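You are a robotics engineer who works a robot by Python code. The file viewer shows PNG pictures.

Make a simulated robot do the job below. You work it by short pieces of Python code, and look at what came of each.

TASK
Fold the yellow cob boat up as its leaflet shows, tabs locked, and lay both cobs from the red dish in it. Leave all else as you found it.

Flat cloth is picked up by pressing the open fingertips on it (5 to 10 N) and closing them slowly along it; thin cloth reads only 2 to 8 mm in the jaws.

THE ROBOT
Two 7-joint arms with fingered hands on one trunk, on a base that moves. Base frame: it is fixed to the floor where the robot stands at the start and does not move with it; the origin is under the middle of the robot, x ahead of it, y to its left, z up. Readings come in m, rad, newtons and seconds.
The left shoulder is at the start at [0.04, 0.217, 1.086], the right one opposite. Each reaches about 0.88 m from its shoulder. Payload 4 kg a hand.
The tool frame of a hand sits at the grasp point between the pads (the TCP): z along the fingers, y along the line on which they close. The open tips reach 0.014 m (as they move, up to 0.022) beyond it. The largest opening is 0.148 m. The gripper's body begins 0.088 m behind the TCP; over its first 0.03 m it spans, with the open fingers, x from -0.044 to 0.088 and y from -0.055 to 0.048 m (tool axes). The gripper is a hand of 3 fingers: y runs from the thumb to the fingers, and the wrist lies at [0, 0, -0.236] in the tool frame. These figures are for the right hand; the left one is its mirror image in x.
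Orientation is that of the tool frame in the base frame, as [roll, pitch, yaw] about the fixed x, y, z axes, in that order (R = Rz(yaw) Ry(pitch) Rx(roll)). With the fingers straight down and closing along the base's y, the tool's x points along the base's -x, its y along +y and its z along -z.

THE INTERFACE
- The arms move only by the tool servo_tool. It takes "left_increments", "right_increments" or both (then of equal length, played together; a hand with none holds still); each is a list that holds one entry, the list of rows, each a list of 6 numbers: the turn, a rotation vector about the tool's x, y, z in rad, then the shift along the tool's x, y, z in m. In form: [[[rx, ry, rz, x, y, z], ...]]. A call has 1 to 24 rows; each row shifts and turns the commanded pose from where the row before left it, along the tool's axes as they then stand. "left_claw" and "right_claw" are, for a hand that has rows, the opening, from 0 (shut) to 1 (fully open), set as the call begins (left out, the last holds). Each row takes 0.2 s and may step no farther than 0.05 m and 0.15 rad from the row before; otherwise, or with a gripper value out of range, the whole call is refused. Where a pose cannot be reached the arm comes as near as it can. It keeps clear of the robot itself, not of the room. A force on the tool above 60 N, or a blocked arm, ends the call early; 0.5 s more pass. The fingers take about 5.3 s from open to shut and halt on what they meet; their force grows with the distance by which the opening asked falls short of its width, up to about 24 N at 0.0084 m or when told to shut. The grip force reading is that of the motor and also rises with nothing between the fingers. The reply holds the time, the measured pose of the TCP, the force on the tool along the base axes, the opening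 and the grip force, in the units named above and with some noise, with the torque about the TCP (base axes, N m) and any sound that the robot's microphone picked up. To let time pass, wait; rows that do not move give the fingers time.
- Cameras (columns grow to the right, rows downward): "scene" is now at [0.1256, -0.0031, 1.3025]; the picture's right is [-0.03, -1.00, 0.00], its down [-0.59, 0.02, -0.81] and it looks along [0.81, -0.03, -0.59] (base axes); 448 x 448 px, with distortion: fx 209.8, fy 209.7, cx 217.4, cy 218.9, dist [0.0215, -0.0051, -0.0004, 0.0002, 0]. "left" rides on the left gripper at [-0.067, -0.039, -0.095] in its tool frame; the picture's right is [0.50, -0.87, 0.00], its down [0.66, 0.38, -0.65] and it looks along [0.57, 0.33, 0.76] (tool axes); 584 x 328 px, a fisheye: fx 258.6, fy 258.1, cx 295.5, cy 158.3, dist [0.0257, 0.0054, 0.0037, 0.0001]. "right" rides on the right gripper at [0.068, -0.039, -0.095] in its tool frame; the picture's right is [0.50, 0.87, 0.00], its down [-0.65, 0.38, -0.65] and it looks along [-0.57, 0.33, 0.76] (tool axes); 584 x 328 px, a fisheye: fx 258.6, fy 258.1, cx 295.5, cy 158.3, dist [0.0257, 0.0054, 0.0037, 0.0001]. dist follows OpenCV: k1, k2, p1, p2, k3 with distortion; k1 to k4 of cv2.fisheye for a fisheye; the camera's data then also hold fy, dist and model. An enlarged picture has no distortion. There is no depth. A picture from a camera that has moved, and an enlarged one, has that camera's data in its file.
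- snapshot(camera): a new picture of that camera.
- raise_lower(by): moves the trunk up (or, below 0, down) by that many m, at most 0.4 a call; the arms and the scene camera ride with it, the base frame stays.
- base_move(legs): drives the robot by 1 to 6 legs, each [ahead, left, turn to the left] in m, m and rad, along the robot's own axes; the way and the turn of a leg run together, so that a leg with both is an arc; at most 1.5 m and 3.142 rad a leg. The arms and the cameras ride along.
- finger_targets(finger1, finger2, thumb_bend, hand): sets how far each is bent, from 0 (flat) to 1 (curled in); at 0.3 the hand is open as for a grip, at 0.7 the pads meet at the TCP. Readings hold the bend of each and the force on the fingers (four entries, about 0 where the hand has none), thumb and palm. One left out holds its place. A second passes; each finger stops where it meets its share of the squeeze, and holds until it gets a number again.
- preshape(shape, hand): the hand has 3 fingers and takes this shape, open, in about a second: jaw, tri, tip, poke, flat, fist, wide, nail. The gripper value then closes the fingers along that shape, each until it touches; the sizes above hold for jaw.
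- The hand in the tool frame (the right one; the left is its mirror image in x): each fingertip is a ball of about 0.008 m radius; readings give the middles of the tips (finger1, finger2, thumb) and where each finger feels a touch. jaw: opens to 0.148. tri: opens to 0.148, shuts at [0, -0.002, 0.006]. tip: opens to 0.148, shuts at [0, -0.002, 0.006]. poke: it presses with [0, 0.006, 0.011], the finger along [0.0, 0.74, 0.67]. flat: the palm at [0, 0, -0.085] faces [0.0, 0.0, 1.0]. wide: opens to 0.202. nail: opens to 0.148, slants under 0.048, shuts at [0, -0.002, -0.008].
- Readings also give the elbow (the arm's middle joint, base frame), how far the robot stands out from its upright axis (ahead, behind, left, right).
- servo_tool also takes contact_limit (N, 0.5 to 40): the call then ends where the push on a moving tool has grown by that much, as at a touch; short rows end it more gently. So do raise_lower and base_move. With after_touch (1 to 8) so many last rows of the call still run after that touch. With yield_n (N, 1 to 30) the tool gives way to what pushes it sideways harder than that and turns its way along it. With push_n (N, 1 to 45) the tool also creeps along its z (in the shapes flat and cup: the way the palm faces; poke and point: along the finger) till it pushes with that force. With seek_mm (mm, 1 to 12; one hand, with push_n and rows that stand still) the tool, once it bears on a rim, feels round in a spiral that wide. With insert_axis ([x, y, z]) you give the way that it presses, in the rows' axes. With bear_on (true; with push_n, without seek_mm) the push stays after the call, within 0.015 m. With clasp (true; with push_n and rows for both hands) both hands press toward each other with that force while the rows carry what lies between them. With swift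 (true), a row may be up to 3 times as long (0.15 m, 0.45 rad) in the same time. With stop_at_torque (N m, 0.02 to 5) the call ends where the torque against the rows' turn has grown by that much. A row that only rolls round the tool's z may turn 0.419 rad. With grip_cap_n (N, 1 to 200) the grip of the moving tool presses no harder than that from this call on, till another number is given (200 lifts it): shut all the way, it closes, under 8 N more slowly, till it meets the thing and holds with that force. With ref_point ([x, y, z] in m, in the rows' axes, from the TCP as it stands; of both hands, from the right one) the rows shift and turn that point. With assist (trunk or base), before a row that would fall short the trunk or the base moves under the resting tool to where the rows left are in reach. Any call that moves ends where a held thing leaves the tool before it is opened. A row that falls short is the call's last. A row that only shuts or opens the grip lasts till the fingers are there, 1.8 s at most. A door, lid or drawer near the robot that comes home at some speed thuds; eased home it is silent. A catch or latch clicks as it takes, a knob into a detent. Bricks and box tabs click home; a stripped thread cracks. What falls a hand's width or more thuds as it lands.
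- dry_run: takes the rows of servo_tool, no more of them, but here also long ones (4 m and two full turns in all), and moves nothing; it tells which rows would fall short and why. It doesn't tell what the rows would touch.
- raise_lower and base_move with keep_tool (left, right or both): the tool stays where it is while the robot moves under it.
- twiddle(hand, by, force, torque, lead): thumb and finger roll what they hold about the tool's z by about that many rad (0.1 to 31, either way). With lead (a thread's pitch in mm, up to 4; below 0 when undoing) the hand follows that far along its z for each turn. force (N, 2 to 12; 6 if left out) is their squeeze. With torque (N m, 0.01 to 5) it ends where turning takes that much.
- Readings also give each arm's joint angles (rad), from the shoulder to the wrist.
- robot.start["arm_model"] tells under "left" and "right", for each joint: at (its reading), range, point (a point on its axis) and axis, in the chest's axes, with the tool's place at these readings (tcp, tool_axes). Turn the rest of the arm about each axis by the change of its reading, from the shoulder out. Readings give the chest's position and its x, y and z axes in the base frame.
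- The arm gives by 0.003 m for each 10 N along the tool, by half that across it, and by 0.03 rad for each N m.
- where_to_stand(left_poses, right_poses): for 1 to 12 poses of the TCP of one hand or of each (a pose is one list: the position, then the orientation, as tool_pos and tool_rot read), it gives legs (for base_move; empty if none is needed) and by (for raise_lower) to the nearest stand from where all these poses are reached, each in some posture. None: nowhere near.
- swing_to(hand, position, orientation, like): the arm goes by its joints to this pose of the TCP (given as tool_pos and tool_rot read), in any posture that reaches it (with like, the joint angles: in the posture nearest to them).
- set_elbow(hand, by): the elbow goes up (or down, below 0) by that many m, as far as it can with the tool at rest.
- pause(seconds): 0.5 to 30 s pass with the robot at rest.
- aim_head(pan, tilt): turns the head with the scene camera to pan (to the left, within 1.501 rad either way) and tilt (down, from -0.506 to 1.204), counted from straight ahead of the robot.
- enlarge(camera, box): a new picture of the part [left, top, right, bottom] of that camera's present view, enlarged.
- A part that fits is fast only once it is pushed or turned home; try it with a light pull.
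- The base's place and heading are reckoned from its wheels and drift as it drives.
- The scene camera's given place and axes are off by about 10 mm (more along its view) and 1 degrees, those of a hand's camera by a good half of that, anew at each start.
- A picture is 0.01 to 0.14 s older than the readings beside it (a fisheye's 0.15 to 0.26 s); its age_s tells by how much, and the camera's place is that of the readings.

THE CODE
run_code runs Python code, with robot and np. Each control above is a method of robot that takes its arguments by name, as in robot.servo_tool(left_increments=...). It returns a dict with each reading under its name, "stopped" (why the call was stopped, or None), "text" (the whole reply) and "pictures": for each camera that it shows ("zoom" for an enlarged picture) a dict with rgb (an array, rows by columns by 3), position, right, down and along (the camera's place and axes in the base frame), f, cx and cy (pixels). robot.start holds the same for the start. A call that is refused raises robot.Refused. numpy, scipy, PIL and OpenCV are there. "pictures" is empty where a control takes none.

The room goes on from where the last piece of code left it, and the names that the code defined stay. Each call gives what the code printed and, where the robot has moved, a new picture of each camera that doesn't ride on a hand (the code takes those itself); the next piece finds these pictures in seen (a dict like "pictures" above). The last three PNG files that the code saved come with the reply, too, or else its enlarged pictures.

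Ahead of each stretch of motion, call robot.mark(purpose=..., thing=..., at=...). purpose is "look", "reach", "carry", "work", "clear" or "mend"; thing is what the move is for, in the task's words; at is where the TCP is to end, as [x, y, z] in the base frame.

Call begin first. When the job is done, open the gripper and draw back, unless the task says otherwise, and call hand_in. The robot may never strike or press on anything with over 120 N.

Request:
begin()

```text
The code runs in /workdir/runs/start0.
clock: 0.0
left_tool_pos: [0.5253, 0.2361, 1.0048]
left_tool_rot: [3.141, -0.002, -3.14]
left_ft_force: [-1.1, 0.0, 0.7]
left_wrist_torque: [-0.01, 0.0, 0.02]
left_grip_width: 0.1479
left_finger_force: 0.0
left_shape: jaw
left_bend: [0.3, 0.3, 0.3]
left_finger forces: [0.1, 0.0, 0.0, 0.1, 0.0, 0.0]
left_fingertips: [[-0.0715, 0.0413, 0.0055], [0.0715, 0.0408, 0.0064], [-0.0001, -0.0819, 0.0058]]
left_joint angles: [1.899, 0.695, -1.583, 1.552, -2.105, 2.21, -1.473]
left_elbow: [0.3236, 0.4285, 1.1827]
right_tool_pos: [0.4088, -0.196, 1.0029]
right_tool_rot: [3.141, -0.002, 3.141]
right_ft_force: [-0.3, 0.4, -0.1]
right_wrist_torque: [0.0, 0.0, 0.0]
right_grip_width: 0.1478
right_finger_force: 0.0
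right_shape: jaw
right_bend: [0.3, 0.3, 0.3]
right_finger forces: [0.1, 0.0, 0.0, 0.0, 0.0, 0.0]
right_fingertips: [[0.0708, 0.04, 0.0065], [-0.0712, 0.041, 0.0055], [0.0003, -0.0817, 0.0066]]
right_joint angles: [1.78, 0.756, -1.309, 2.04, -2.122, 2.356, 2.042]
right_elbow: [0.3172, -0.4445, 1.1552]
trunk travel left (down, up): [-0.256, 0.25]
robot x, y, heading: [-0.0005, 0.0004, 0.001]
stands out: [0.619, 0.276, 0.496, 0.517]
chest position: [0.0057, -0.0008, 1.0849]
chest axes: [[1.0, 0.0, -0.0046], [0.0, 1.0, 0.0], [0.0046, 0.0, 1.0]]
head pan, tilt: [-0.031, 0.63]
at 0 s; pictures: scene
```

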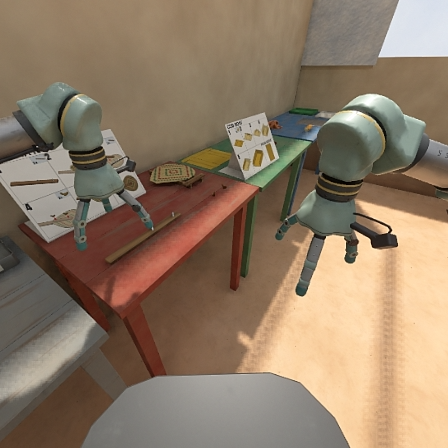

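```python
from PIL import Image
import os
print(robot.start.keys())
p=robot.start['pictures']['scene']
print({k:v for k,v in p.items() if k!='rgb'})
print(robot.start['arm_model'])
r=robot.enlarge(camera='scene',box=[170,90,340,210])
r=robot.enlarge(camera='scene',box=[215,105,290,185])
print(r.keys(), r['text'])
```

```text
dict_keys(['stopped', 'text', 'clock', 'left_tool_pos', 'left_tool_rot', 'left_ft_force', 'left_wrist_torque', 'left_grip_width', 'left_finger_force', 'left_shape', 'left_bend', 'left_finger forces', 'left_fingertips', 'left_joint angles', 'left_elbow', 'right_tool_pos', 'right_tool_rot', 'right_ft_force', 'right_wrist_torque', 'right_grip_width', 'right_finger_force', 'right_shape', 'right_bend', 'right_finger forces', 'right_fingertips', 'right_joint angles', 'right_elbow', 'trunk travel left (down, up)', 'robot x, y, heading', 'stands out', 'chest position', 'chest axes', 'head pan, tilt', 'pictures', 'arm_model'])
{'position': array([ 0.1256, -0.0031,  1.3025]), 'right': array([-3.190e-02, -9.995e-01,  2.000e-04]), 'down': array([-0.5919,  0.0187, -0.8058]), 'along': array([ 0.8054, -0.0258, -0.5922]), 'f': 209.8, 'cx': 217.4, 'cy': 218.9, 'fy': 209.7, 'dist': array([ 0.0215, -0.0051, -0.0004,  0.0002,  0.    ]), 'model': 'radial', 'age_s': 0.042}
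{'left': {'at': [1.89944, 0.69447, -1.58371, 1.5516, -2.10434, 2.20941, -1.47253], 'range': [[-1.15192, 2.96706], [-0.40143, 2.56563], [-2.56563, 2.56563], [0.03491, 2.51327], [-2.86234, 2.86234], [-2.86234, 2.86234], [-3.00197, 3.00197]], 'point': [[0.035, 0.1464, 0.001], [0.035, 0.2165, 0.001], [0.1146, 0.2867, 0.0285], [0.3185, 0.4272, 0.0987], [0.3954, 0.3797, 0.1241], [0.513, 0.2369, 0.1622], [0.5135, 0.2369, 0.1072]], 'axis': [[0.0, -1.0, 0.0], [-0.327, 0.0, 0.945], [-0.7261, -0.64, -0.2513], [0.3192, 0.0099, -0.9476], [-0.6228, 0.7559, -0.2019], [0.0805, 0.8618, 0.5008], [-0.0082, 0.0, 1.0]], 'slides': [False, False, False, False, False, False, False], 'tcp': [0.5149, 0.2369, -0.0734], 'tool_axes': [[-1.0, -0.0005, -0.0082], [-0.0005, 1.0, 0.0], [0.0082, 0.0, -1.0]]}, 'right': {'at': [1.78076, 0.7559, -1.30882, 2.03959, -2.12162, 2.35567, 2.04273], 'range': [[-1.15192, 2.96706], [-0.40143, 2.56563], [-2.56563, 2.56563], [0.03491, 2.51327], [-2.86234, 2.86234], [-2.86234, 2.86234], [-3.00197, 3.00197]], 'point': [[0.035, -0.1464, 0.001], [0.035, -0.2166, 0.001], [0.1129, -0.2918, 0.018], [0.3125, -0.446, 0.0694], [0.358, -0.3716, 0.104], [0.3971, -0.1946, 0.1572], [0.3976, -0.1946, 0.1022]], 'axis': [[0.0, -1.0, 0.0], [0.2129, 0.0, -0.9771], [0.711, -0.6859, 0.1549], [-0.3793, -0.1885, 0.9059], [0.207, 0.9369, 0.2817], [-0.3899, 0.7713, -0.5031], [0.0079, 0.0002, -1.0]], 'slides': [False, False, False, False, False, False, False], 'tcp': [0.399, -0.1945, -0.0785], 'tool_axes': [[-1.0, -0.0003, -0.0079], [-0.0003, 1.0, 0.0002], [0.0079, 0.0002, -1.0]]}}
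dict_keys(['stopped', 'text', '5.64 times; it has an f, cx and cy of its own', 'pictures']) 5.64 times; it has an f, cx and cy of its own
at 0 s; pictures: 002_zoom.png, 003_zoom.png
```

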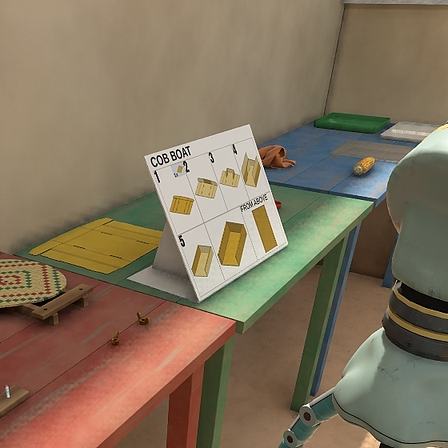

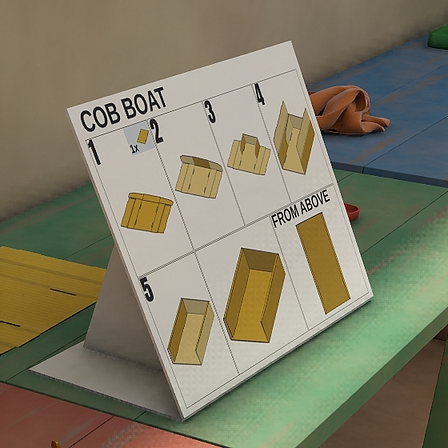

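```python
import cv2
from scipy.spatial.transform import Rotation as Rot
np.set_printoptions(precision=4,suppress=True,linewidth=150)
def ray(p,u,v):
    K=np.array([[p['f'],0,p['cx']],[0,p.get('fy',p['f']),p['cy']],[0,0,1]])
    pt=np.array([[[u,v]]],float)
    m=p.get('model')
    if m=='radial':
        x,y=cv2.undistortPoints(pt,K,np.array(p['dist']))[0,0]
    elif m and 'fish' in m:
        x,y=cv2.fisheye.undistortPoints(pt,K,np.array(p['dist']))[0,0]
    else:
        x,y=(u-p['cx'])/p['f'],(v-p['cy'])/p.get('fy',p['f'])
    d=np.array(p['along'])+x*np.array(p['right'])+y*np.array(p['down'])
    return np.array(p['position']),d/np.linalg.norm(d)
def hit(p,u,v,z):
    o,d=ray(p,u,v); return o+d*(z-o[2])/d[2]
def proj(p,P):
    P=np.atleast_2d(np.array(P,float))-p['position']
    c=np.stack([P@p['right'],P@p['down'],P@p['along']],1)
    K=np.array([[p['f'],0,p['cx']],[0,p.get('fy',p['f']),p['cy']],[0,0,1]])
    m=p.get('model')
    if m=='radial':
        return cv2.projectPoints(c,np.zeros(3),np.zeros(3),K,np.array(p['dist']))[0][:,0]
    if m and 'fish' in m:
        return cv2.fisheye.projectPoints(c[:,None,:],np.zeros(3),np.zeros(3),K,np.array(p['dist']))[0][:,0]
    return np.stack([K[0,0]*c[:,0]/c[:,2]+K[0,2],K[1,1]*c[:,1]/c[:,2]+K[1,2]],1)
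def tri(obs):
    A=np.zeros((3,3));b=np.zeros(3)
    for p,u,v in obs:
        o,d=ray(p,u,v);M=np.eye(3)-np.outer(d,d);A+=M;b+=M@o
    X=np.linalg.solve(A,b)
    return X,[proj(p,X)[0]-[u,v] for p,u,v in obs]
p=robot.start['pictures']['scene']
s0=p
for uv in [(235,290),(245,277),(283,221)]:
    f=hit(p,*uv,0);print(f,[ (z,proj(p,f+[0,0,z])[0]) for z in (0.6,0.7,0.75,0.8)])
z0a=robot.enlarge(camera='scene',box=[170,90,340,210])['pictures']['zoom']
z0b=robot.enlarge(camera='scene',box=[170,125,245,200])['pictures']['zoom']
z0c=robot.enlarge(camera='scene',box=[200,170,330,300])['pictures']['zoom']
print({k:v for k,v in z0a.items() if k!='rgb'})
```

```text
[ 1.033  -0.1584  0.    ] [(0.6, array([240.3996, 223.6528])), (0.7, array([241.6544, 208.4251])), (0.75, array([242.337 , 200.1707])), (0.8, array([243.061 , 191.4375]))]
[ 1.1443 -0.2458  0.    ] [(0.6, array([252.8648, 211.8975])), (0.7, array([254.6554, 197.2518])), (0.75, array([255.6234, 189.3585])), (0.8, array([256.6456, 181.0424]))]
[ 1.8389 -0.7354  0.    ] [(0.6, array([296.0398, 165.2914])), (0.7, array([298.7629, 153.7582])), (0.75, array([300.1997, 147.6842])), (0.8, array([301.6904, 141.3899]))]
{'position': array([ 0.1256, -0.0031,  1.3025]), 'right': array([-0.0319, -0.9995,  0.0002]), 'down': array([-0.5919,  0.0187, -0.8058]), 'along': array([ 0.8054, -0.0258, -0.5922]), 'f': 555.8, 'cx': 125.3, 'cy': 404.9, 'age_s': 0.042}
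at 0 s; pictures: 004_zoom.png, 005_zoom.png, 006_zoom.png
```

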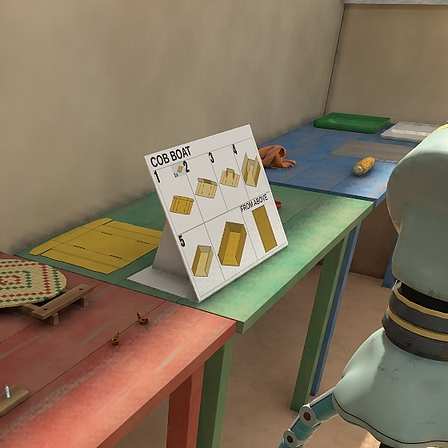

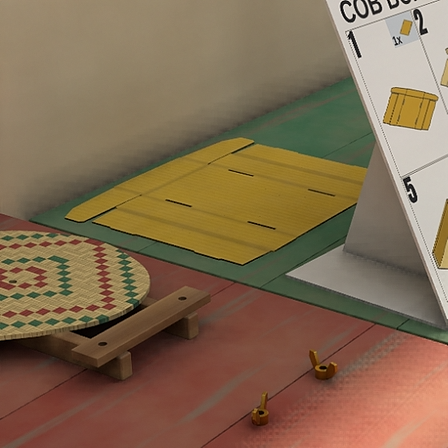

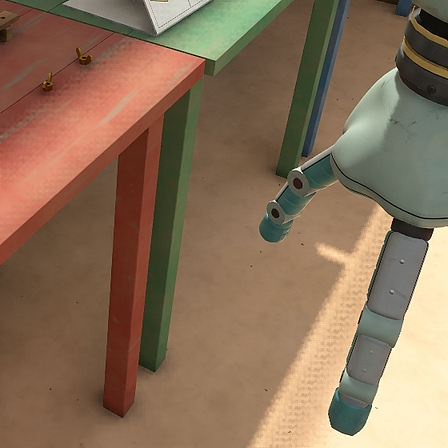

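```python
for n,uv in dict(gn=(154,372),gf=(287,180),rn=(122,417)).items(): print(n,hit(z0c,*uv,0))
for z in (0.72,0.76,0.80):
    print(z)
    for n,uv in dict(gnear=(242,320),gfar=(374,202),gback=(14,253),leafL=(198,302),leafR=(288,246),leafback=(128,279),dish=(278,206),cob=(364,165)).items(): print(' ',n,hit(z0a,*uv,z))
    for n,uv in dict(a=(66,218),b=(243,264),c=(245,138),d=(368,169)).items(): print(' ',n,hit(z0b,*uv,z))
    for n,uv in dict(rn=(121,315),rb=(18,226)).items(): print(' ',n,hit(s0,*uv,z))
```

```text
gn [ 1.1361 -0.2403  0.    ]
gf [ 1.8185 -0.7301  0.    ]
rn [ 1.0248 -0.1586  0.    ]
0.72
  gnear [ 1.2297 -0.2993  0.72  ]
  gfar [ 2.0947 -0.9413  0.72  ]
  gback [1.65   0.2619 0.72  ]
  leafL [ 1.3233 -0.2135  0.72  ]
  leafR [ 1.6798 -0.5244  0.72  ]
  leafback [ 1.4612 -0.0527  0.72  ]
  dish [ 2.0593 -0.592   0.72  ]
  cob [ 2.6224 -1.1073  0.72  ]
  a [1.6454 0.2188 0.72  ]
  b [ 1.496  -0.0006  0.72  ]
  c [ 1.9486 -0.0063  0.72  ]
  d [ 1.8121 -0.1725  0.72  ]
  rn [0.4601 0.2633 0.72  ]
  rb [0.8922 0.8537 0.72  ]
0.76
  gnear [ 1.1539 -0.279   0.76  ]
  gfar [ 1.9595 -0.8768  0.76  ]
  gback [1.5453 0.2437 0.76  ]
  leafL [ 1.241 -0.199  0.76 ]
  leafR [ 1.5731 -0.4886  0.76  ]
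  leafback [ 1.3695 -0.0493  0.76  ]
  dish [ 1.9265 -0.5515  0.76  ]
  cob [ 2.4509 -1.0315  0.76  ]
  a [1.541  0.2036 0.76  ]
  b [ 1.4019 -0.0008  0.76  ]
  c [ 1.8234 -0.0061  0.76  ]
  d [ 1.6963 -0.1609  0.76  ]
  rn [0.4371 0.245  0.76  ]
  rb [0.8395 0.7949 0.76  ]
0.8
  gnear [ 1.0781 -0.2586  0.8   ]
  gfar [ 1.8243 -0.8124  0.8   ]
  gback [1.4406 0.2255 0.8   ]
  leafL [ 1.1588 -0.1846  0.8   ]
  leafR [ 1.4664 -0.4528  0.8   ]
  leafback [ 1.2778 -0.0459  0.8   ]
  dish [ 1.7937 -0.5111  0.8   ]
  cob [ 2.2795 -0.9557  0.8   ]
  a [1.4367 0.1883 0.8   ]
  b [ 1.3078 -0.001   0.8   ]
  c [ 1.6982 -0.0058  0.8   ]
  d [ 1.5805 -0.1493  0.8   ]
  rn [0.4141 0.2267 0.8   ]
  rb [0.7869 0.736  0.8   ]
at 0 s; pictures: none, as the robot has not moved
```

```python
def save(p,name,scale=1):
    im=Image.fromarray(p['rgb'] if isinstance(p,dict) else p)
    if scale!=1: im=im.resize((int(im.width*scale),int(im.height*scale)),Image.LANCZOS)
    im.save(name)
def snap(c): 
    r=robot.snapshot(camera=c); return r['pictures'][c]
def zoom(c,box): return robot.enlarge(camera=c,box=[int(round(b)) for b in box])['pictures']['zoom']
l=snap('left');r_=snap('right')
save(l,'l.png',1.5);save(r_,'r.png',1.5)
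z=zoom('scene',[260,100,448,288]);save(z,'z.png',2)
print(proj(s0,[[1.2,-1.1,0],[1.0,-1.5,0],[1.6,-1.4,0],[0.6,-0.6,0]]))
print({k:v for k,v in l.items() if k!='rgb'})
```

```text
[[352.4111 268.8139]
 [424.3165 289.8032]
 [360.571  234.8502]
 [322.9796 356.3633]]
{'position': array([0.5926, 0.1979, 1.1008]), 'right': array([-0.5004, -0.8658,  0.002 ]), 'down': array([-0.6549,  0.38  ,  0.6531]), 'along': array([-0.5662,  0.3256, -0.7572]), 'f': 258.6, 'cx': 295.5, 'cy': 158.3, 'fy': 258.1, 'dist': array([0.0257, 0.0054, 0.0037, 0.0001]), 'model': 'fisheye', 'age_s': 0.2}
at 0 s; pictures: l.png, r.png, z.png
```

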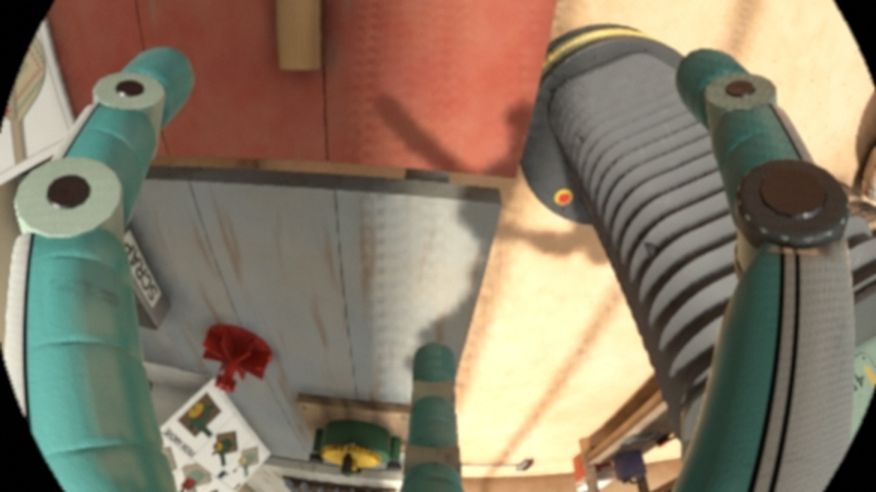

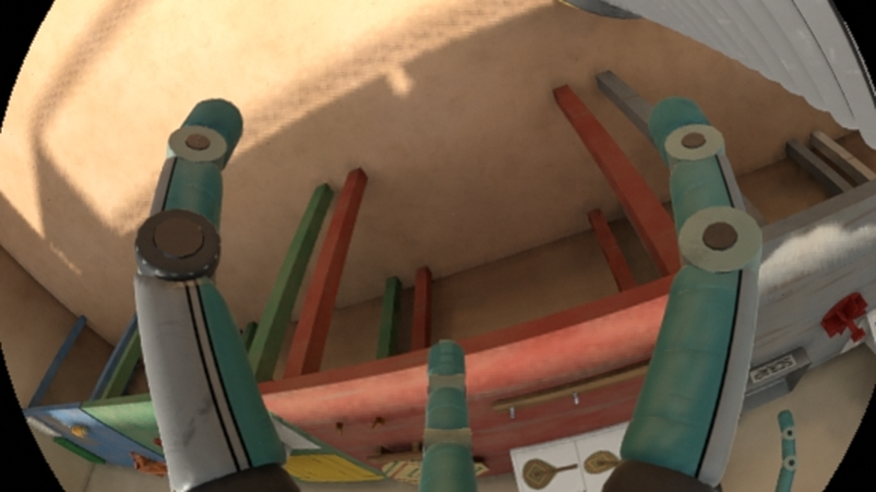

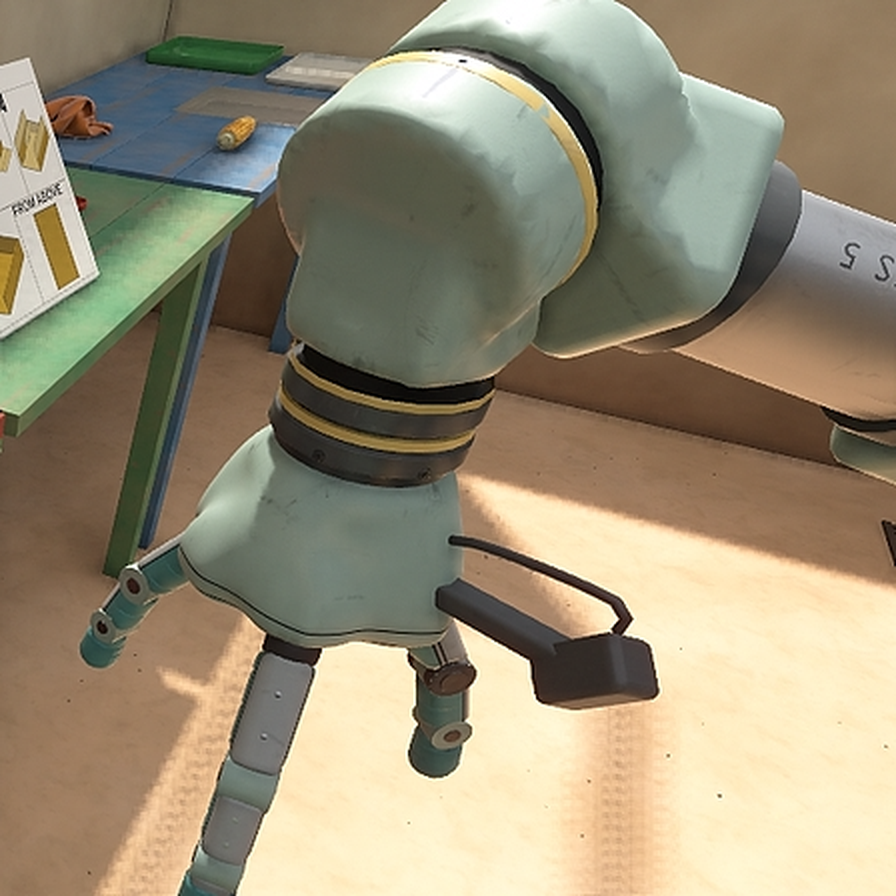

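```python
U=np.array([0.803,-0.596]);U/=np.linalg.norm(U);N=np.array([-U[1],U[0]]);G=np.array([1.116,-0.269])
goal=G+0.52*U-0.52*N; th=np.arctan2(N[1],N[0]);print(goal,th)
def arc(d,th):
    if abs(th)<1e-6: return np.array(d)
    V=np.array([[np.sin(th),-(1-np.cos(th))],[1-np.cos(th),np.sin(th)]])/th
    return np.linalg.solve(V,d)
a=arc(goal,th);print(a)
robot.mark(purpose='reach',thing='yellow cob boat',at=[*(goal+0.41*N+0.196*U),1.0])
r=robot.base_move(legs=[[a[0]/2,a[1]/2,th/2]]*2)
print(r['text'])
```

```text
[ 1.2236 -0.9965] 0.9322951763355706
[ 0.6692 -1.4936]
clock: 8.8
left_tool_pos: [1.3785, -0.4564, 1.0052]
left_tool_rot: [3.141, -0.002, -2.25]
left_ft_force: [-0.1, -0.7, 0.5]
left_wrist_torque: [-0.01, 0.0, -0.01]
left_grip_width: 0.1479
left_finger_force: 0.0
left_shape: jaw
left_bend: [0.3, 0.3, 0.3]
left_finger forces: [0.1, 0.1, 0.0, 0.0, 0.0, 0.0]
left_fingertips: [[-0.0715, 0.0413, 0.0055], [0.0715, 0.0408, 0.0064], [-0.0001, -0.0819, 0.0058]]
left_joint angles: [1.899, 0.693, -1.585, 1.548, -2.105, 2.21, -1.475]
left_elbow: [1.1068, -0.4938, 1.1831]
right_tool_pos: [1.6405, -0.8172, 1.002]
right_tool_rot: [-3.141, -0.002, -2.248]
right_ft_force: [-0.4, 0.2, 0.0]
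right_wrist_torque: [-0.02, -0.01, -0.02]
right_grip_width: 0.1478
right_finger_force: 0.0
right_shape: jaw
right_bend: [0.3, 0.3, 0.3]
right_finger forces: [0.0, 0.1, 0.1, 0.0, 0.1, 0.0]
right_fingertips: [[0.0708, 0.04, 0.0065], [-0.0712, 0.041, 0.0055], [0.0003, -0.0817, 0.0066]]
right_joint angles: [1.78, 0.756, -1.309, 2.039, -2.122, 2.356, 2.042]
right_elbow: [1.7815, -1.0444, 1.1528]
trunk travel left (down, up): [-0.256, 0.25]
robot x, y, heading: [1.2369, -1.0141, 0.896]
stands out: [0.62, 0.276, 0.495, 0.517]
chest position: [1.2373, -1.0092, 1.0848]
chest axes: [[0.6267, 0.7793, -0.0049], [-0.7793, 0.6267, 0.0003], [0.0033, 0.0036, 1.0]]
head pan, tilt: [-0.031, 0.63]
at 9 s; pictures: scene
```

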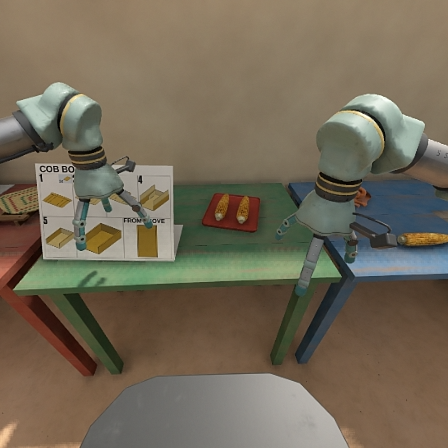

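```python
s1=seen['scene']
z1a=zoom('scene',[30,140,190,300]);save(z1a,'a.png',2)
z1b=zoom('scene',[160,160,290,290]);save(z1b,'b.png',2)
r1=snap('right');save(r1,'r.png',1.5)
```

```text
at 9 s; pictures: a.png, b.png, r.png
```

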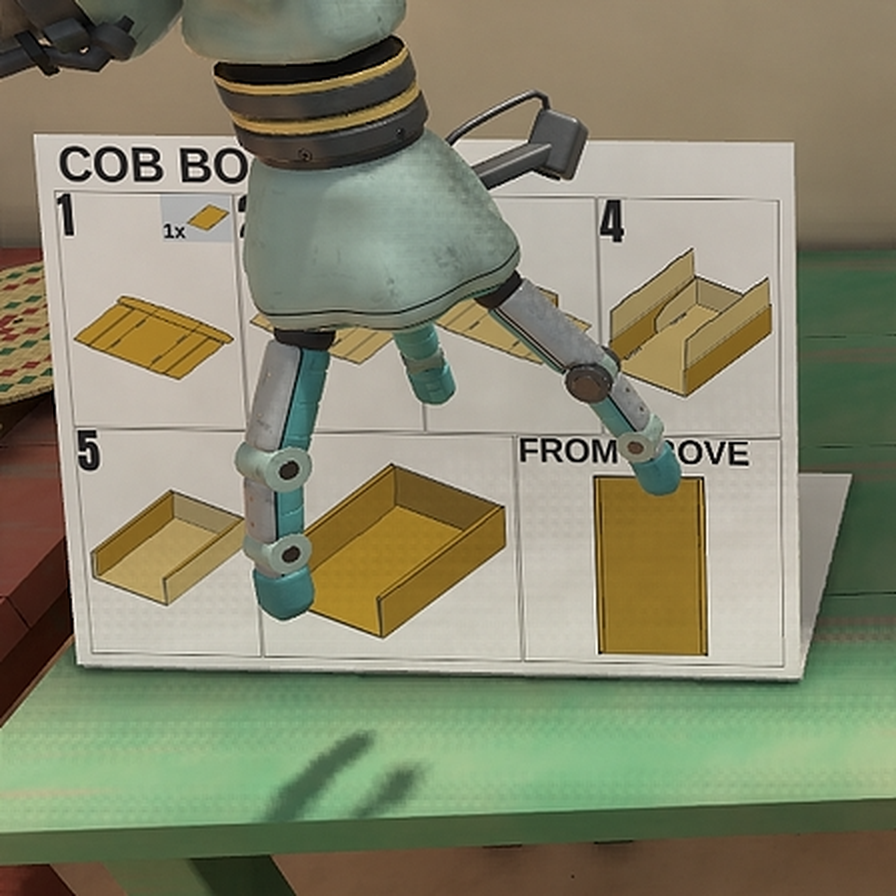

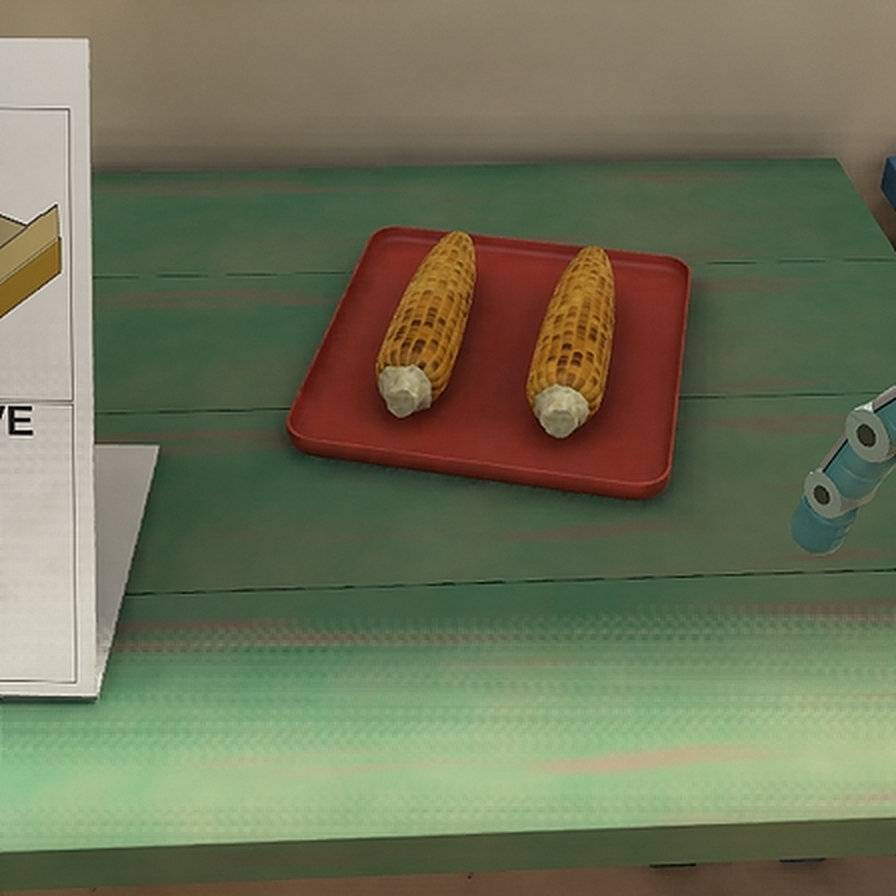

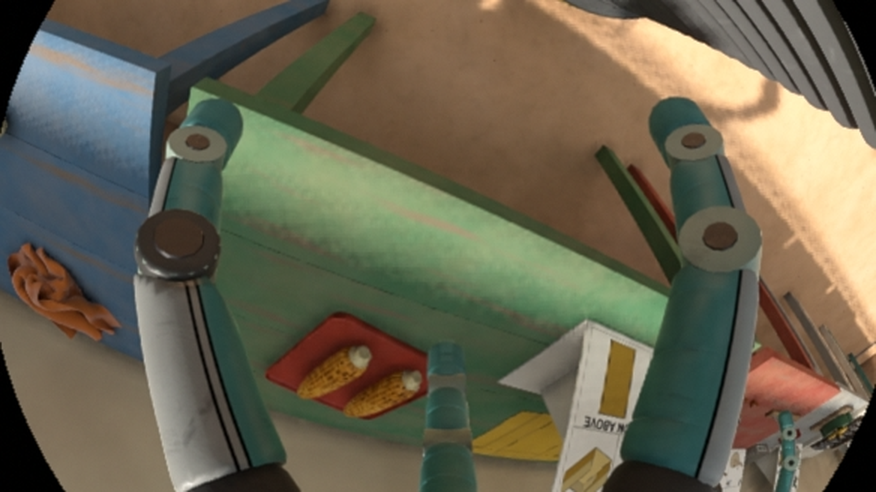

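```python
print('leaf R bottom',tri([(z1a,801/2,680/2),(r1,587/1.5,320/1.5)]),tri([(z1a,801/2,680/2),(z0a,288,246)]))
print('leaf base back',tri([(z1a,851/2,475/2),(r1,499/1.5,382/1.5)]))
print('leaf top R',tri([(z1a,794/2,143/2),(z0a,248,124)]))
print('leaf top L',tri([(z1a,34/2,135/2),(z0a,143,155)]))
print('leaf bot L',tri([(z1a,77/2,665/2),(z0a,198,302)]))
print('cob stem',tri([(z1b,560/2,418/2),(r1,363/1.5,354/1.5)]))
print('table near',tri([(s1,14,290),(z0a,242,320)]))
print('table far',tri([(s1,342,278),(z0a,374,202)]),tri([(s1,342,278),(r1,190/1.5,90/1.5)]))
for z in (0.76,0.78):
    print(z)
    for n,(p,u,v) in dict(FL=(s1,14,290),FR=(s1,342,278),BR=(z1b,836/2,158/2),B=(z1b,95/2,173/2),lL=(z1a,77/2,667/2),lR=(z1a,801/2,682/2),lB=(z1a,851/2,475/2),d1=(z1b,285/2,452/2),d2=(z1b,668/2,502/2),d3=(z1b,692/2,270/2),d4=(z1b,375/2,238/2),bl1=(r1,471/1.5,445/1.5),bl2=(r1,524/1.5,411/1.5)).items():
        P=hit(p,u,v,z);print(' ',n,P,np.array([(P[:2]-G)@U,(P[:2]-G)@N]))
save(zoom('scene',[132,172,177,217]),'a.png',2)
save(zoom('scene',[36,172,81,217]),'b.png',2)
save(zoom('right',[290,238,390,328]),'c.png',2)
```

```text
leaf R bottom (array([ 1.5049, -0.4908,  0.8134]), [array([-0.0881, -2.6925]), array([ 0.4951, -1.4209])]) (array([ 1.5143, -0.4684,  0.7826]), [array([0.006 , 0.5669]), array([-0.1673, -0.2014])])
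leaf base back (array([ 1.6242, -0.3593,  0.8172]), [array([ 0.1834, -1.4804]), array([ 0.3724, -0.7532])])
leaf top R (array([ 1.618 , -0.3516,  1.0495]), [array([-0.0845, -1.516 ]), array([0.1231, 0.7144])])
leaf top L (array([ 1.2983, -0.0753,  1.0512]), [array([0.1231, 0.5247]), array([-0.0987, -0.2898])])
leaf bot L (array([ 1.1952, -0.1886,  0.7857]), [array([-0.3409,  3.3294]), array([-1.041 , -1.4924])])
cob stem (array([ 1.7875, -0.5035,  0.84  ]), [array([ 0.4787, -2.3429]), array([ 0.6656, -1.1321])])
table near (array([ 1.116, -0.267,  0.782]), [array([-0.2124,  0.8803]), array([-0.7706, -0.8818])])
table far (array([ 1.8793, -0.8462,  0.7774]), [array([-0.6636, -2.9312]), array([1.8261, 2.0483])]) (array([ 1.8847, -0.8448,  0.7657]), [array([-1.6234, -1.6953]), array([-0.5308, -4.1628])])
0.76
  FL [ 1.1082 -0.2362  0.76  ] [-0.0258  0.0217]
  FR [ 1.8881 -0.8502  0.76  ] [ 0.9664 -0.0066]
  BR [ 2.2959 -0.3329  0.76  ] [0.9855 0.6519]
  B [1.8181 0.042  0.76  ] [0.3784 0.6682]
  lL [ 1.1901 -0.1479  0.76  ] [-0.0126  0.1414]
  lR [ 1.5226 -0.4494  0.76  ] [0.434  0.0975]
  lB [ 1.6585 -0.2963  0.76  ] [0.4519 0.3014]
  d1 [ 1.7139 -0.3503  0.76  ] [0.5286 0.2911]
  d2 [ 1.8542 -0.5326  0.76  ] [0.7498 0.2283]
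  d3 [ 2.067 -0.372  0.76 ] [0.825  0.4841]
  d4 [ 1.9224 -0.1865  0.76  ] [0.5984 0.5468]
  bl1 [1.7092 0.1004 0.76  ] [0.2562 0.6502]
  bl2 [ 1.5765 -0.0956  0.76  ] [0.2664 0.4137]
0.78
  FL [ 1.1159 -0.2613  0.78  ] [-0.0047  0.0061]
  FR [ 1.867  -0.8527  0.78  ] [ 0.9509 -0.0212]
  BR [ 2.2598 -0.3544  0.78  ] [0.9694 0.6131]
  B [1.7996 0.0066 0.78  ] [0.3846 0.6288]
  lL [ 1.1947 -0.1763  0.78  ] [0.008  0.1213]
  lR [ 1.5149 -0.4667  0.78  ] [0.4382 0.079 ]
  lB [ 1.6458 -0.3193  0.78  ] [0.4554 0.2754]
  d1 [ 1.6992 -0.3712  0.78  ] [0.5292 0.2655]
  d2 [ 1.8343 -0.5468  0.78  ] [0.7424 0.2051]
  d3 [ 2.0393 -0.3921  0.78  ] [0.8148 0.4514]
  d4 [ 1.9001 -0.2135  0.78  ] [0.5965 0.5118]
  bl1 [1.7044 0.0415 0.78  ] [0.2875 0.6   ]
  bl2 [ 1.5795 -0.1429  0.78  ] [0.2971 0.3775]
at 9 s; pictures: a.png, b.png, c.png
```

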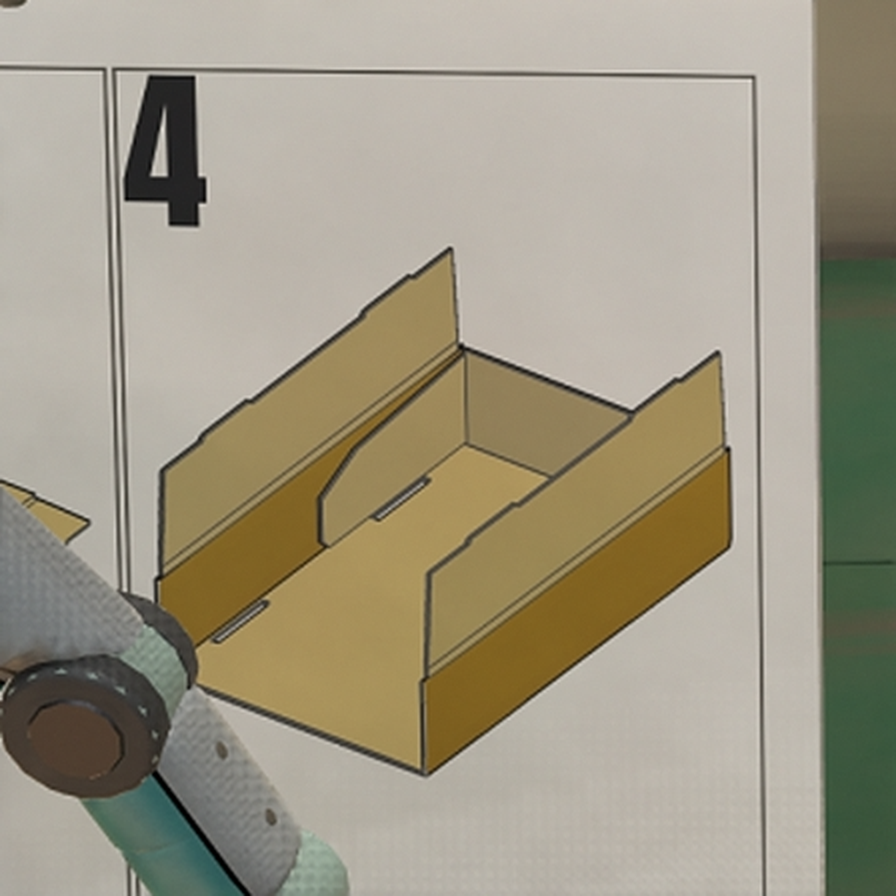

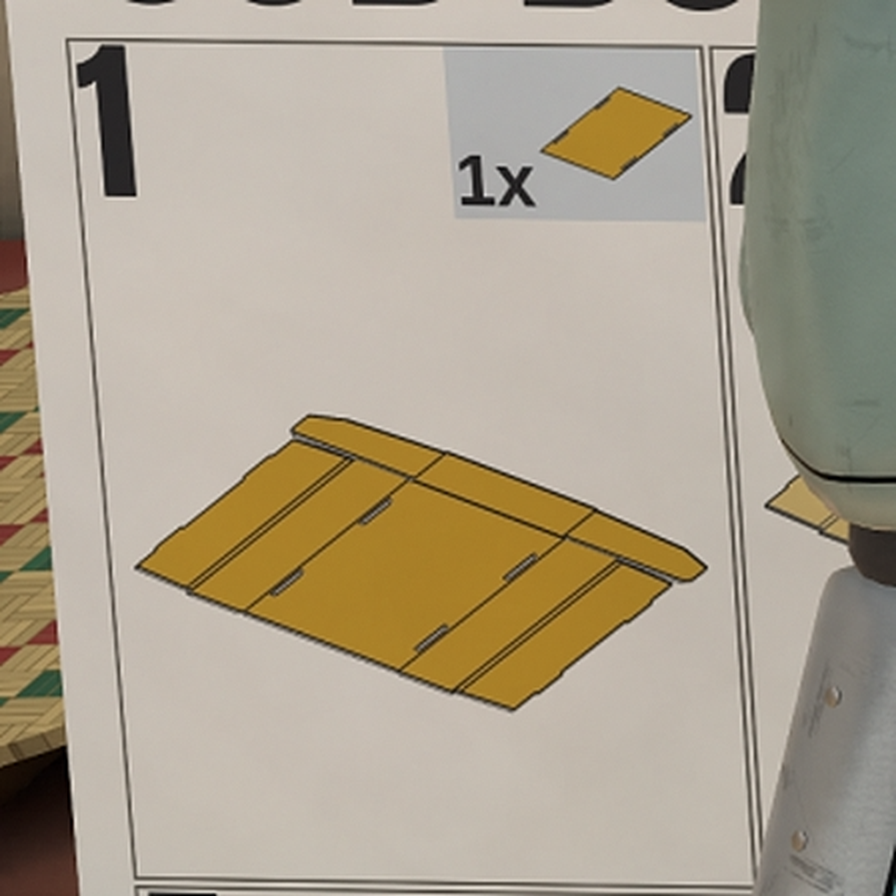

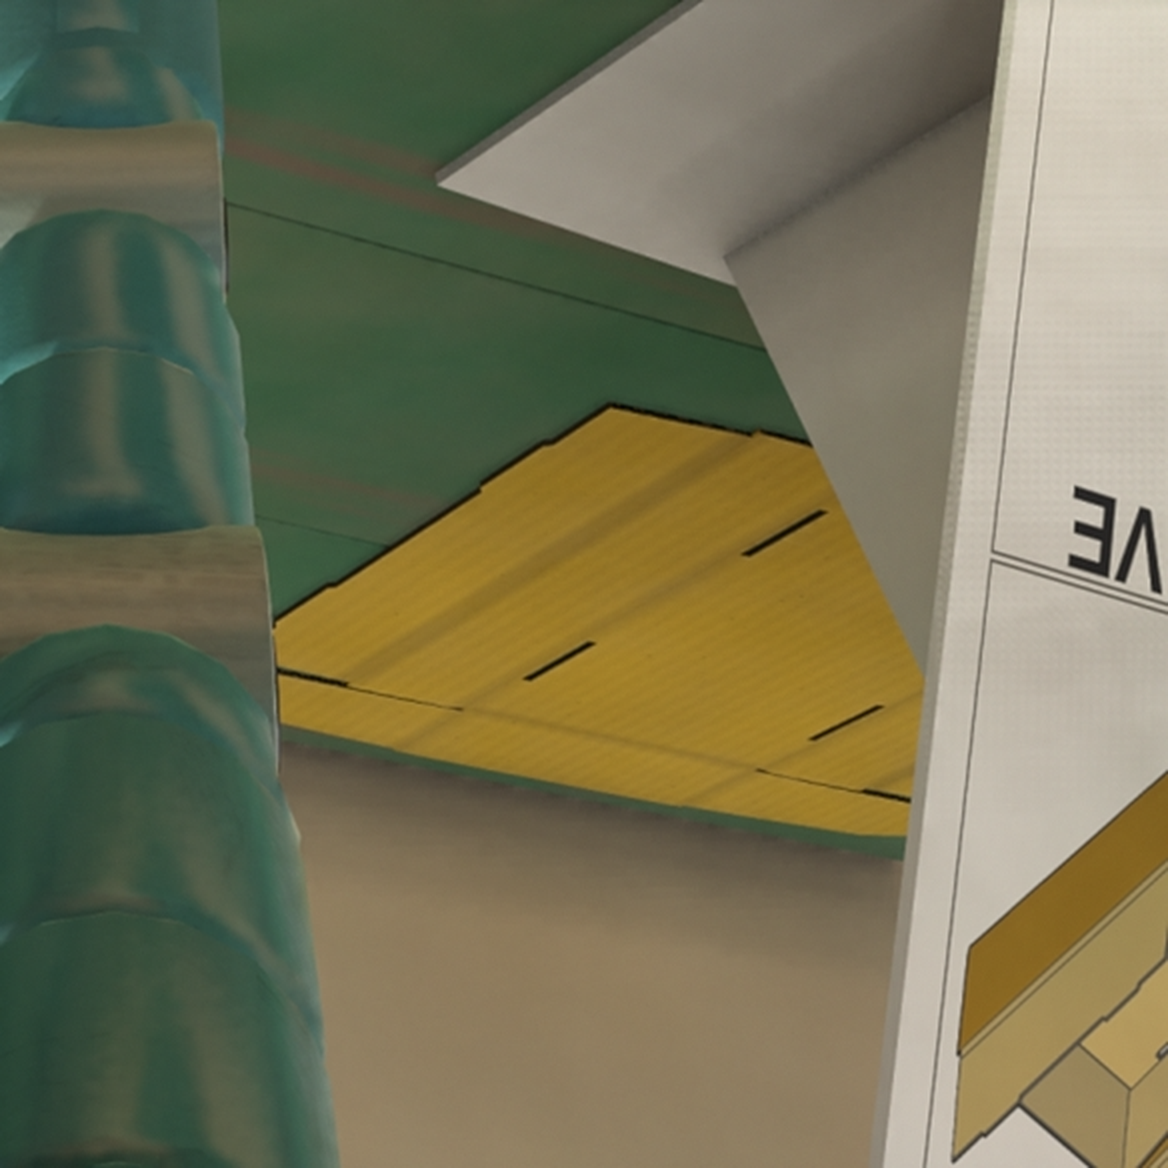

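```python
last=r
zf1=zoom('scene',[265,190,375,300]);save(zf1,'a.png',2)
zf2=zoom('right',[70,50,210,200]);save(zf2,'b.png',1.5)
zb=zoom('right',[315,260,370,310]);save(zb,'c.png',2)
print(zb['f'],zb['rgb'].shape)
```

```text
2178.6 (584, 584, 3)
at 9 s; pictures: a.png, b.png, c.png
```

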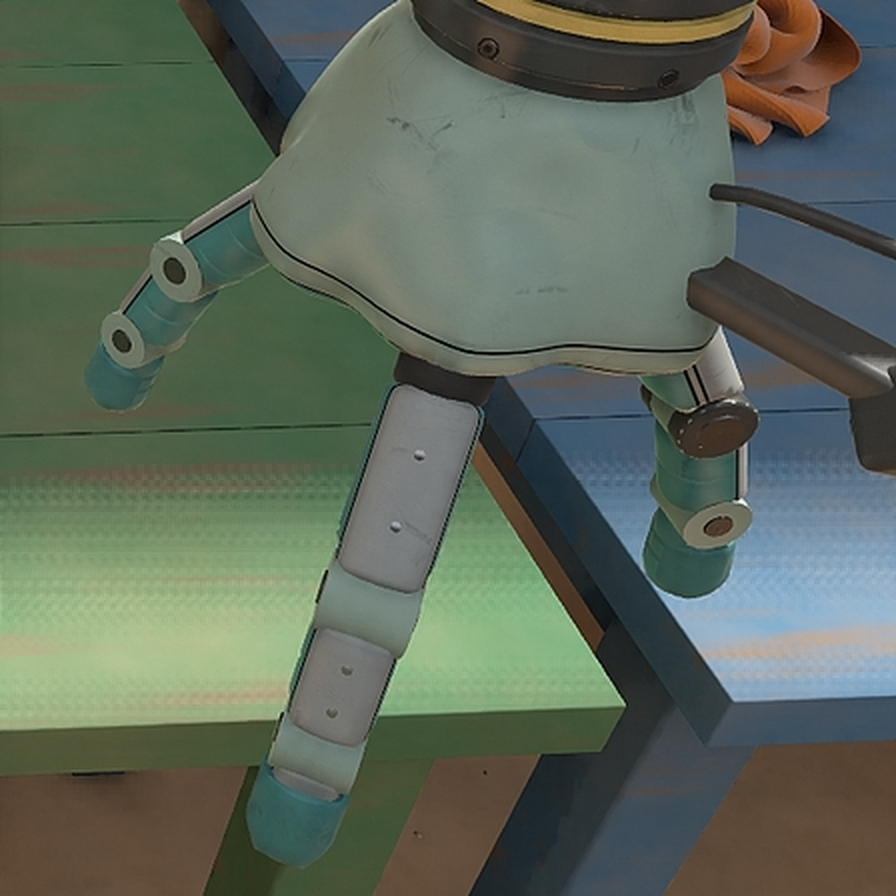

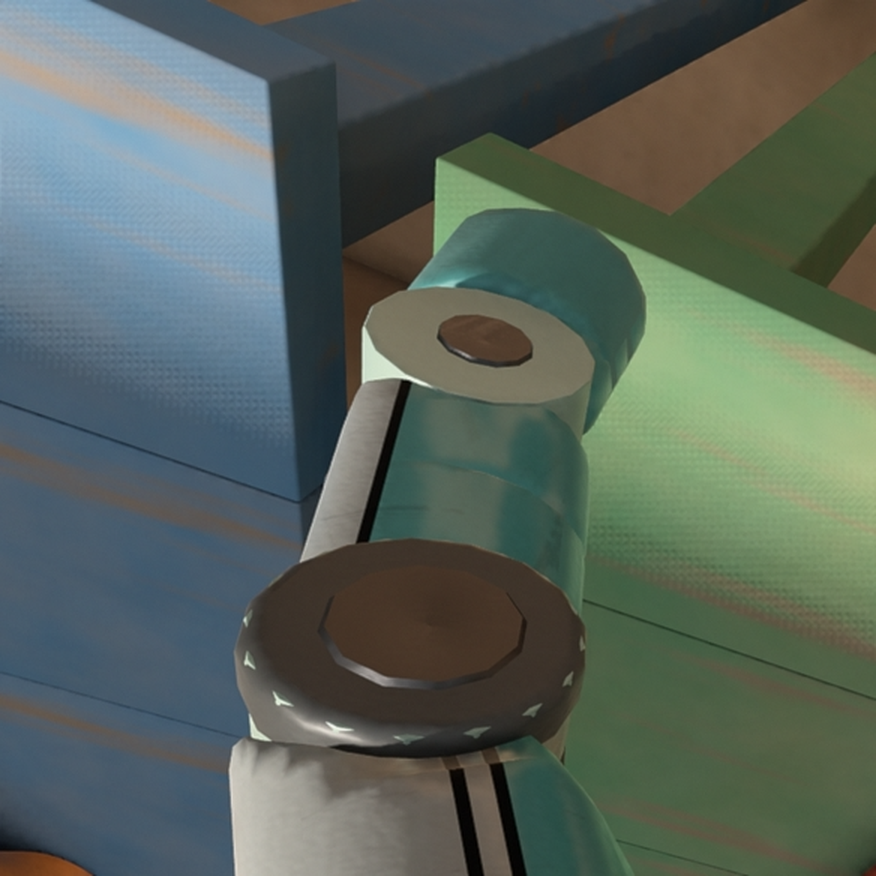

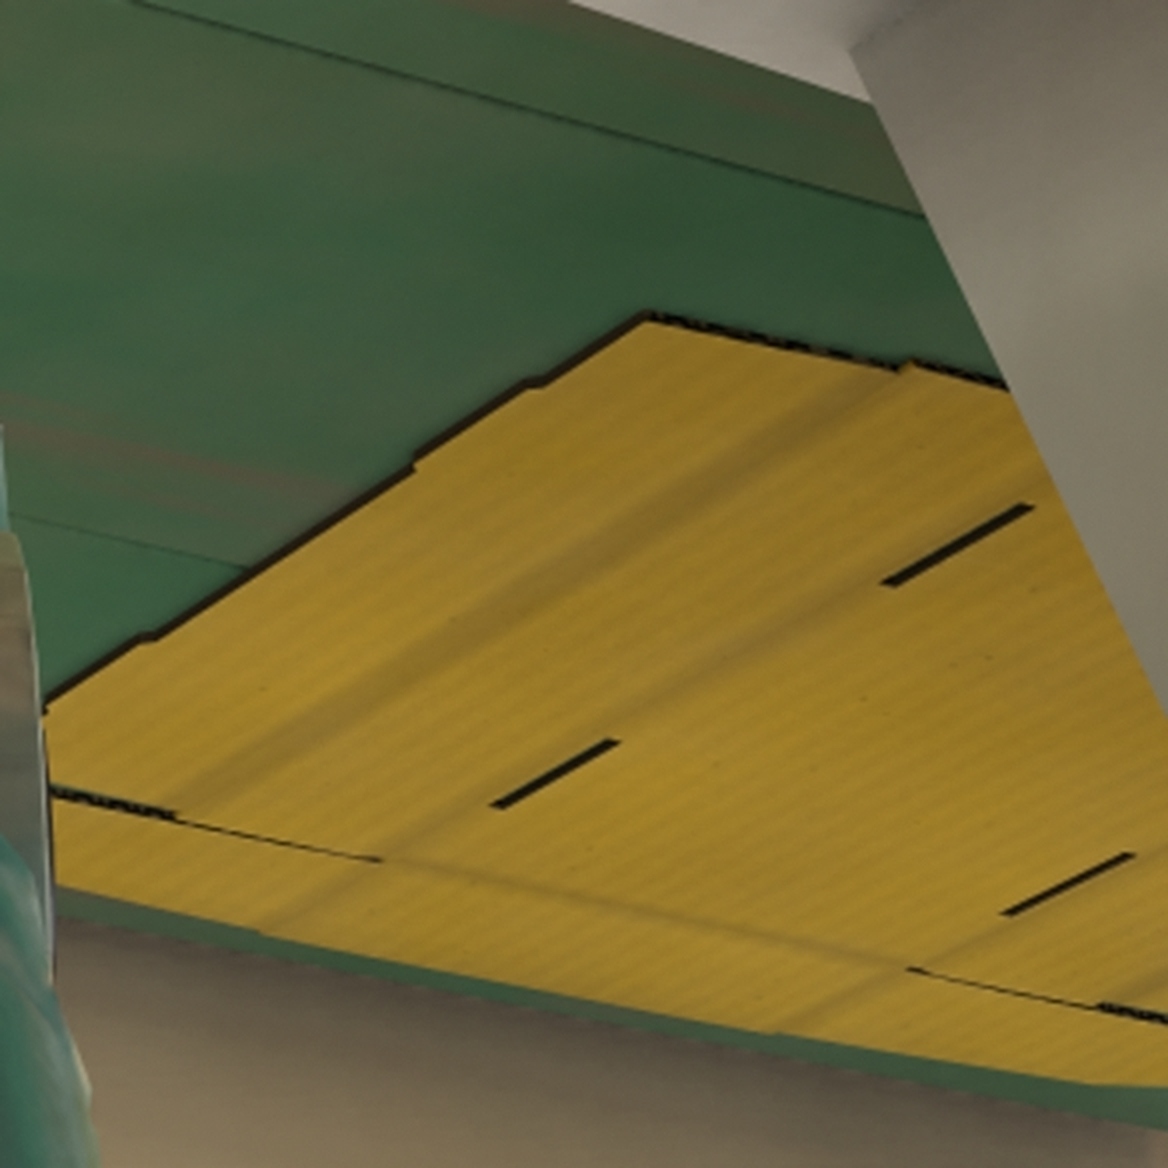

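```python
def pose(r,h):
    T=np.eye(4);T[:3,:3]=Rot.from_euler('xyz',r[h+'_tool_rot']).as_matrix();T[:3,3]=r[h+'_tool_pos'];return T
def inv(T): return np.linalg.inv(T)
def tp(T,P): P=np.array(P,float); return P@T[:3,:3].T+T[:3,3]
# table frame from the present view
ZT=0.78
FL=hit(s1,14,290,ZT);FR=hit(zf1,625/2,706/2,ZT);print(FL,FR)
u=(FR-FL);u/=np.linalg.norm(u)
TB=np.eye(4);TB[:3,0]=u;TB[:3,1]=np.cross([0,0,1],u);TB[:3,3]=FL
print(np.arctan2(TB[1,1],TB[0,1]))
def W(P): return tp(TB,P)
def L(P): return tp(inv(TB),P)
def ortho(p,x0,x1,y0,y1,z=0,res=0.0005,T=None,grid=0.05):
    T=TB if T is None else T
    xs=np.arange(x0,x1,res);ys=np.arange(y1,y0,-res)
    X,Y=np.meshgrid(xs,ys);P=tp(T,np.stack([X.ravel(),Y.ravel(),np.full(X.size,z)],1))
    uv=proj(p,P).astype(np.float32)
    uv[((P-p['position'])@p['along'])<0]=-1
    im=cv2.remap(p['rgb'],uv[:,0].reshape(X.shape),uv[:,1].reshape(X.shape),cv2.INTER_CUBIC)
    if grid:
        for gx in np.arange(np.ceil(x0/grid)*grid,x1,grid):
            c=int(round((gx-x0)/res));cv2.putText(im,'%.2f'%gx,(c-14,12),0,0.4,(255,255,255),1)
            for gy in np.arange(np.ceil(y0/grid)*grid,y1,grid):
                rr=int(round((y1-gy)/res));cv2.drawMarker(im,(c,rr),(0,0,255),cv2.MARKER_CROSS,7,1)
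                cv2.putText(im,'%.2f'%gy,(0,rr+4),0,0.4,(255,255,255),1)
    return im
T0=np.eye(4);T0[:2,0]=U;T0[:2,1]=N;T0[:3,3]=[*G,0.78]
save(ortho(z0b,-0.03,0.45,0.25,0.66,0.002,T=T0),'a.png')
# finger joints
Tr=pose(last,'right')
for n,(a,b) in dict(pip=((722/2,429/2),(428/1.5,622/1.5)),dip=((719/2,525/2),(487/1.5,338/1.5))).items():
    X,e=tri([(zf1,*a),(zf2,*b)]);print(n,tp(inv(Tr),X),e)
    o,d=ray(zf2,*b);o=tp(inv(Tr),o);d=Tr[:3,:3].T@d
    print([o+d*(x-o[0])/d[0] for x in (0.009,0.011,0.013)])
print(L([*last['robot x, y, heading'][:2],0]))
```

```text
[ 1.1159 -0.2613  0.78  ] [ 1.8706 -0.8506  0.78  ]
0.9078766256076286
pip [ 0.0144 -0.0583 -0.0494] [array([ 1.7695, -7.2077]), array([ 27.7185, -28.5031])]
[array([ 0.009 , -0.0604, -0.049 ]), array([ 0.011 , -0.0597, -0.0506]), array([ 0.013 , -0.0589, -0.0522])]
dip [ 0.0034 -0.0771 -0.0082] [array([-3.699, -6.867]), array([  1.1361, -25.4363])]
[array([ 0.009 , -0.0715, -0.0205]), array([ 0.011 , -0.0703, -0.0231]), array([ 0.013 , -0.0692, -0.0256])]
[ 0.5587 -0.5189 -0.78  ]
at 9 s; pictures: a.png
```

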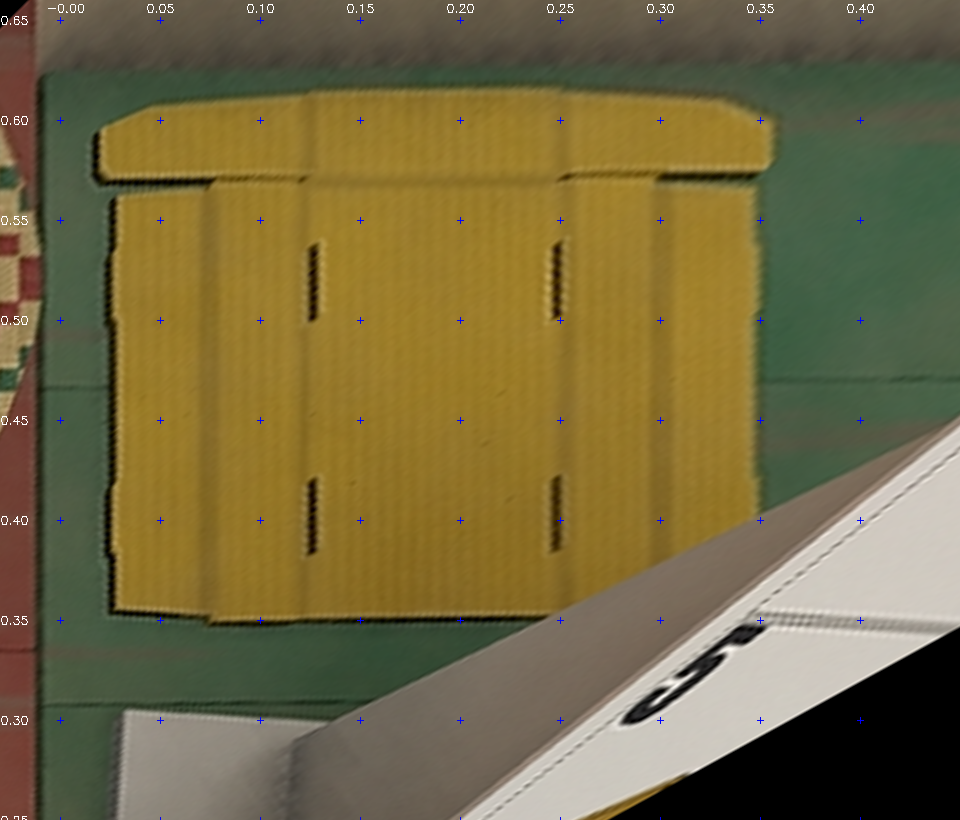

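```python
def tips(r,h): return tp(pose(r,h),np.array(r[h+'_fingertips']))
def tipsheet(cam,r,hands,half=14,fix=None):
    p=snap(cam);tiles=[];zs=[]
    for h in hands:
        for P in tips(r,h):
            c=proj(fix(p) if fix else p,P)[0];H,Wd=p['rgb'].shape[:2]
            hh=half
            box=[max(0,c[0]-hh),max(0,c[1]-hh),min(Wd,c[0]+hh),min(H,c[1]+hh)]
            z=zoom(cam,box);zz=fix(z) if fix else z
            c=proj(zz,P)[0];rad=0.008*z['f']/((P-z['position'])@z['along'])
            k=40/rad;M=np.array([[k,0,150-k*c[0]],[0,k,150-k*c[1]]])
            im=cv2.warpAffine(z['rgb'],M,(300,300),flags=cv2.INTER_CUBIC)
            cv2.circle(im,(150,150),40,(255,0,0),1);cv2.drawMarker(im,(150,150),(255,0,0),0,8,1)
            tiles.append(im);zs.append((z,P,k,c))
    rows=[np.hstack(tiles[i:i+3]) for i in range(0,len(tiles),3)]
    return np.vstack(rows),zs
imS,zsS=tipsheet('scene',last,['left','right'],37)
imL,zsL=tipsheet('left',last,['left'],50);imR,zsR=tipsheet('right',last,['right'],50)
save(imS,'a.png');save(np.vstack([imL,imR]),'b.png')
l1=snap('left');save(l1,'c.png',2)
```

```text
at 9 s; pictures: a.png, b.png, c.png
```

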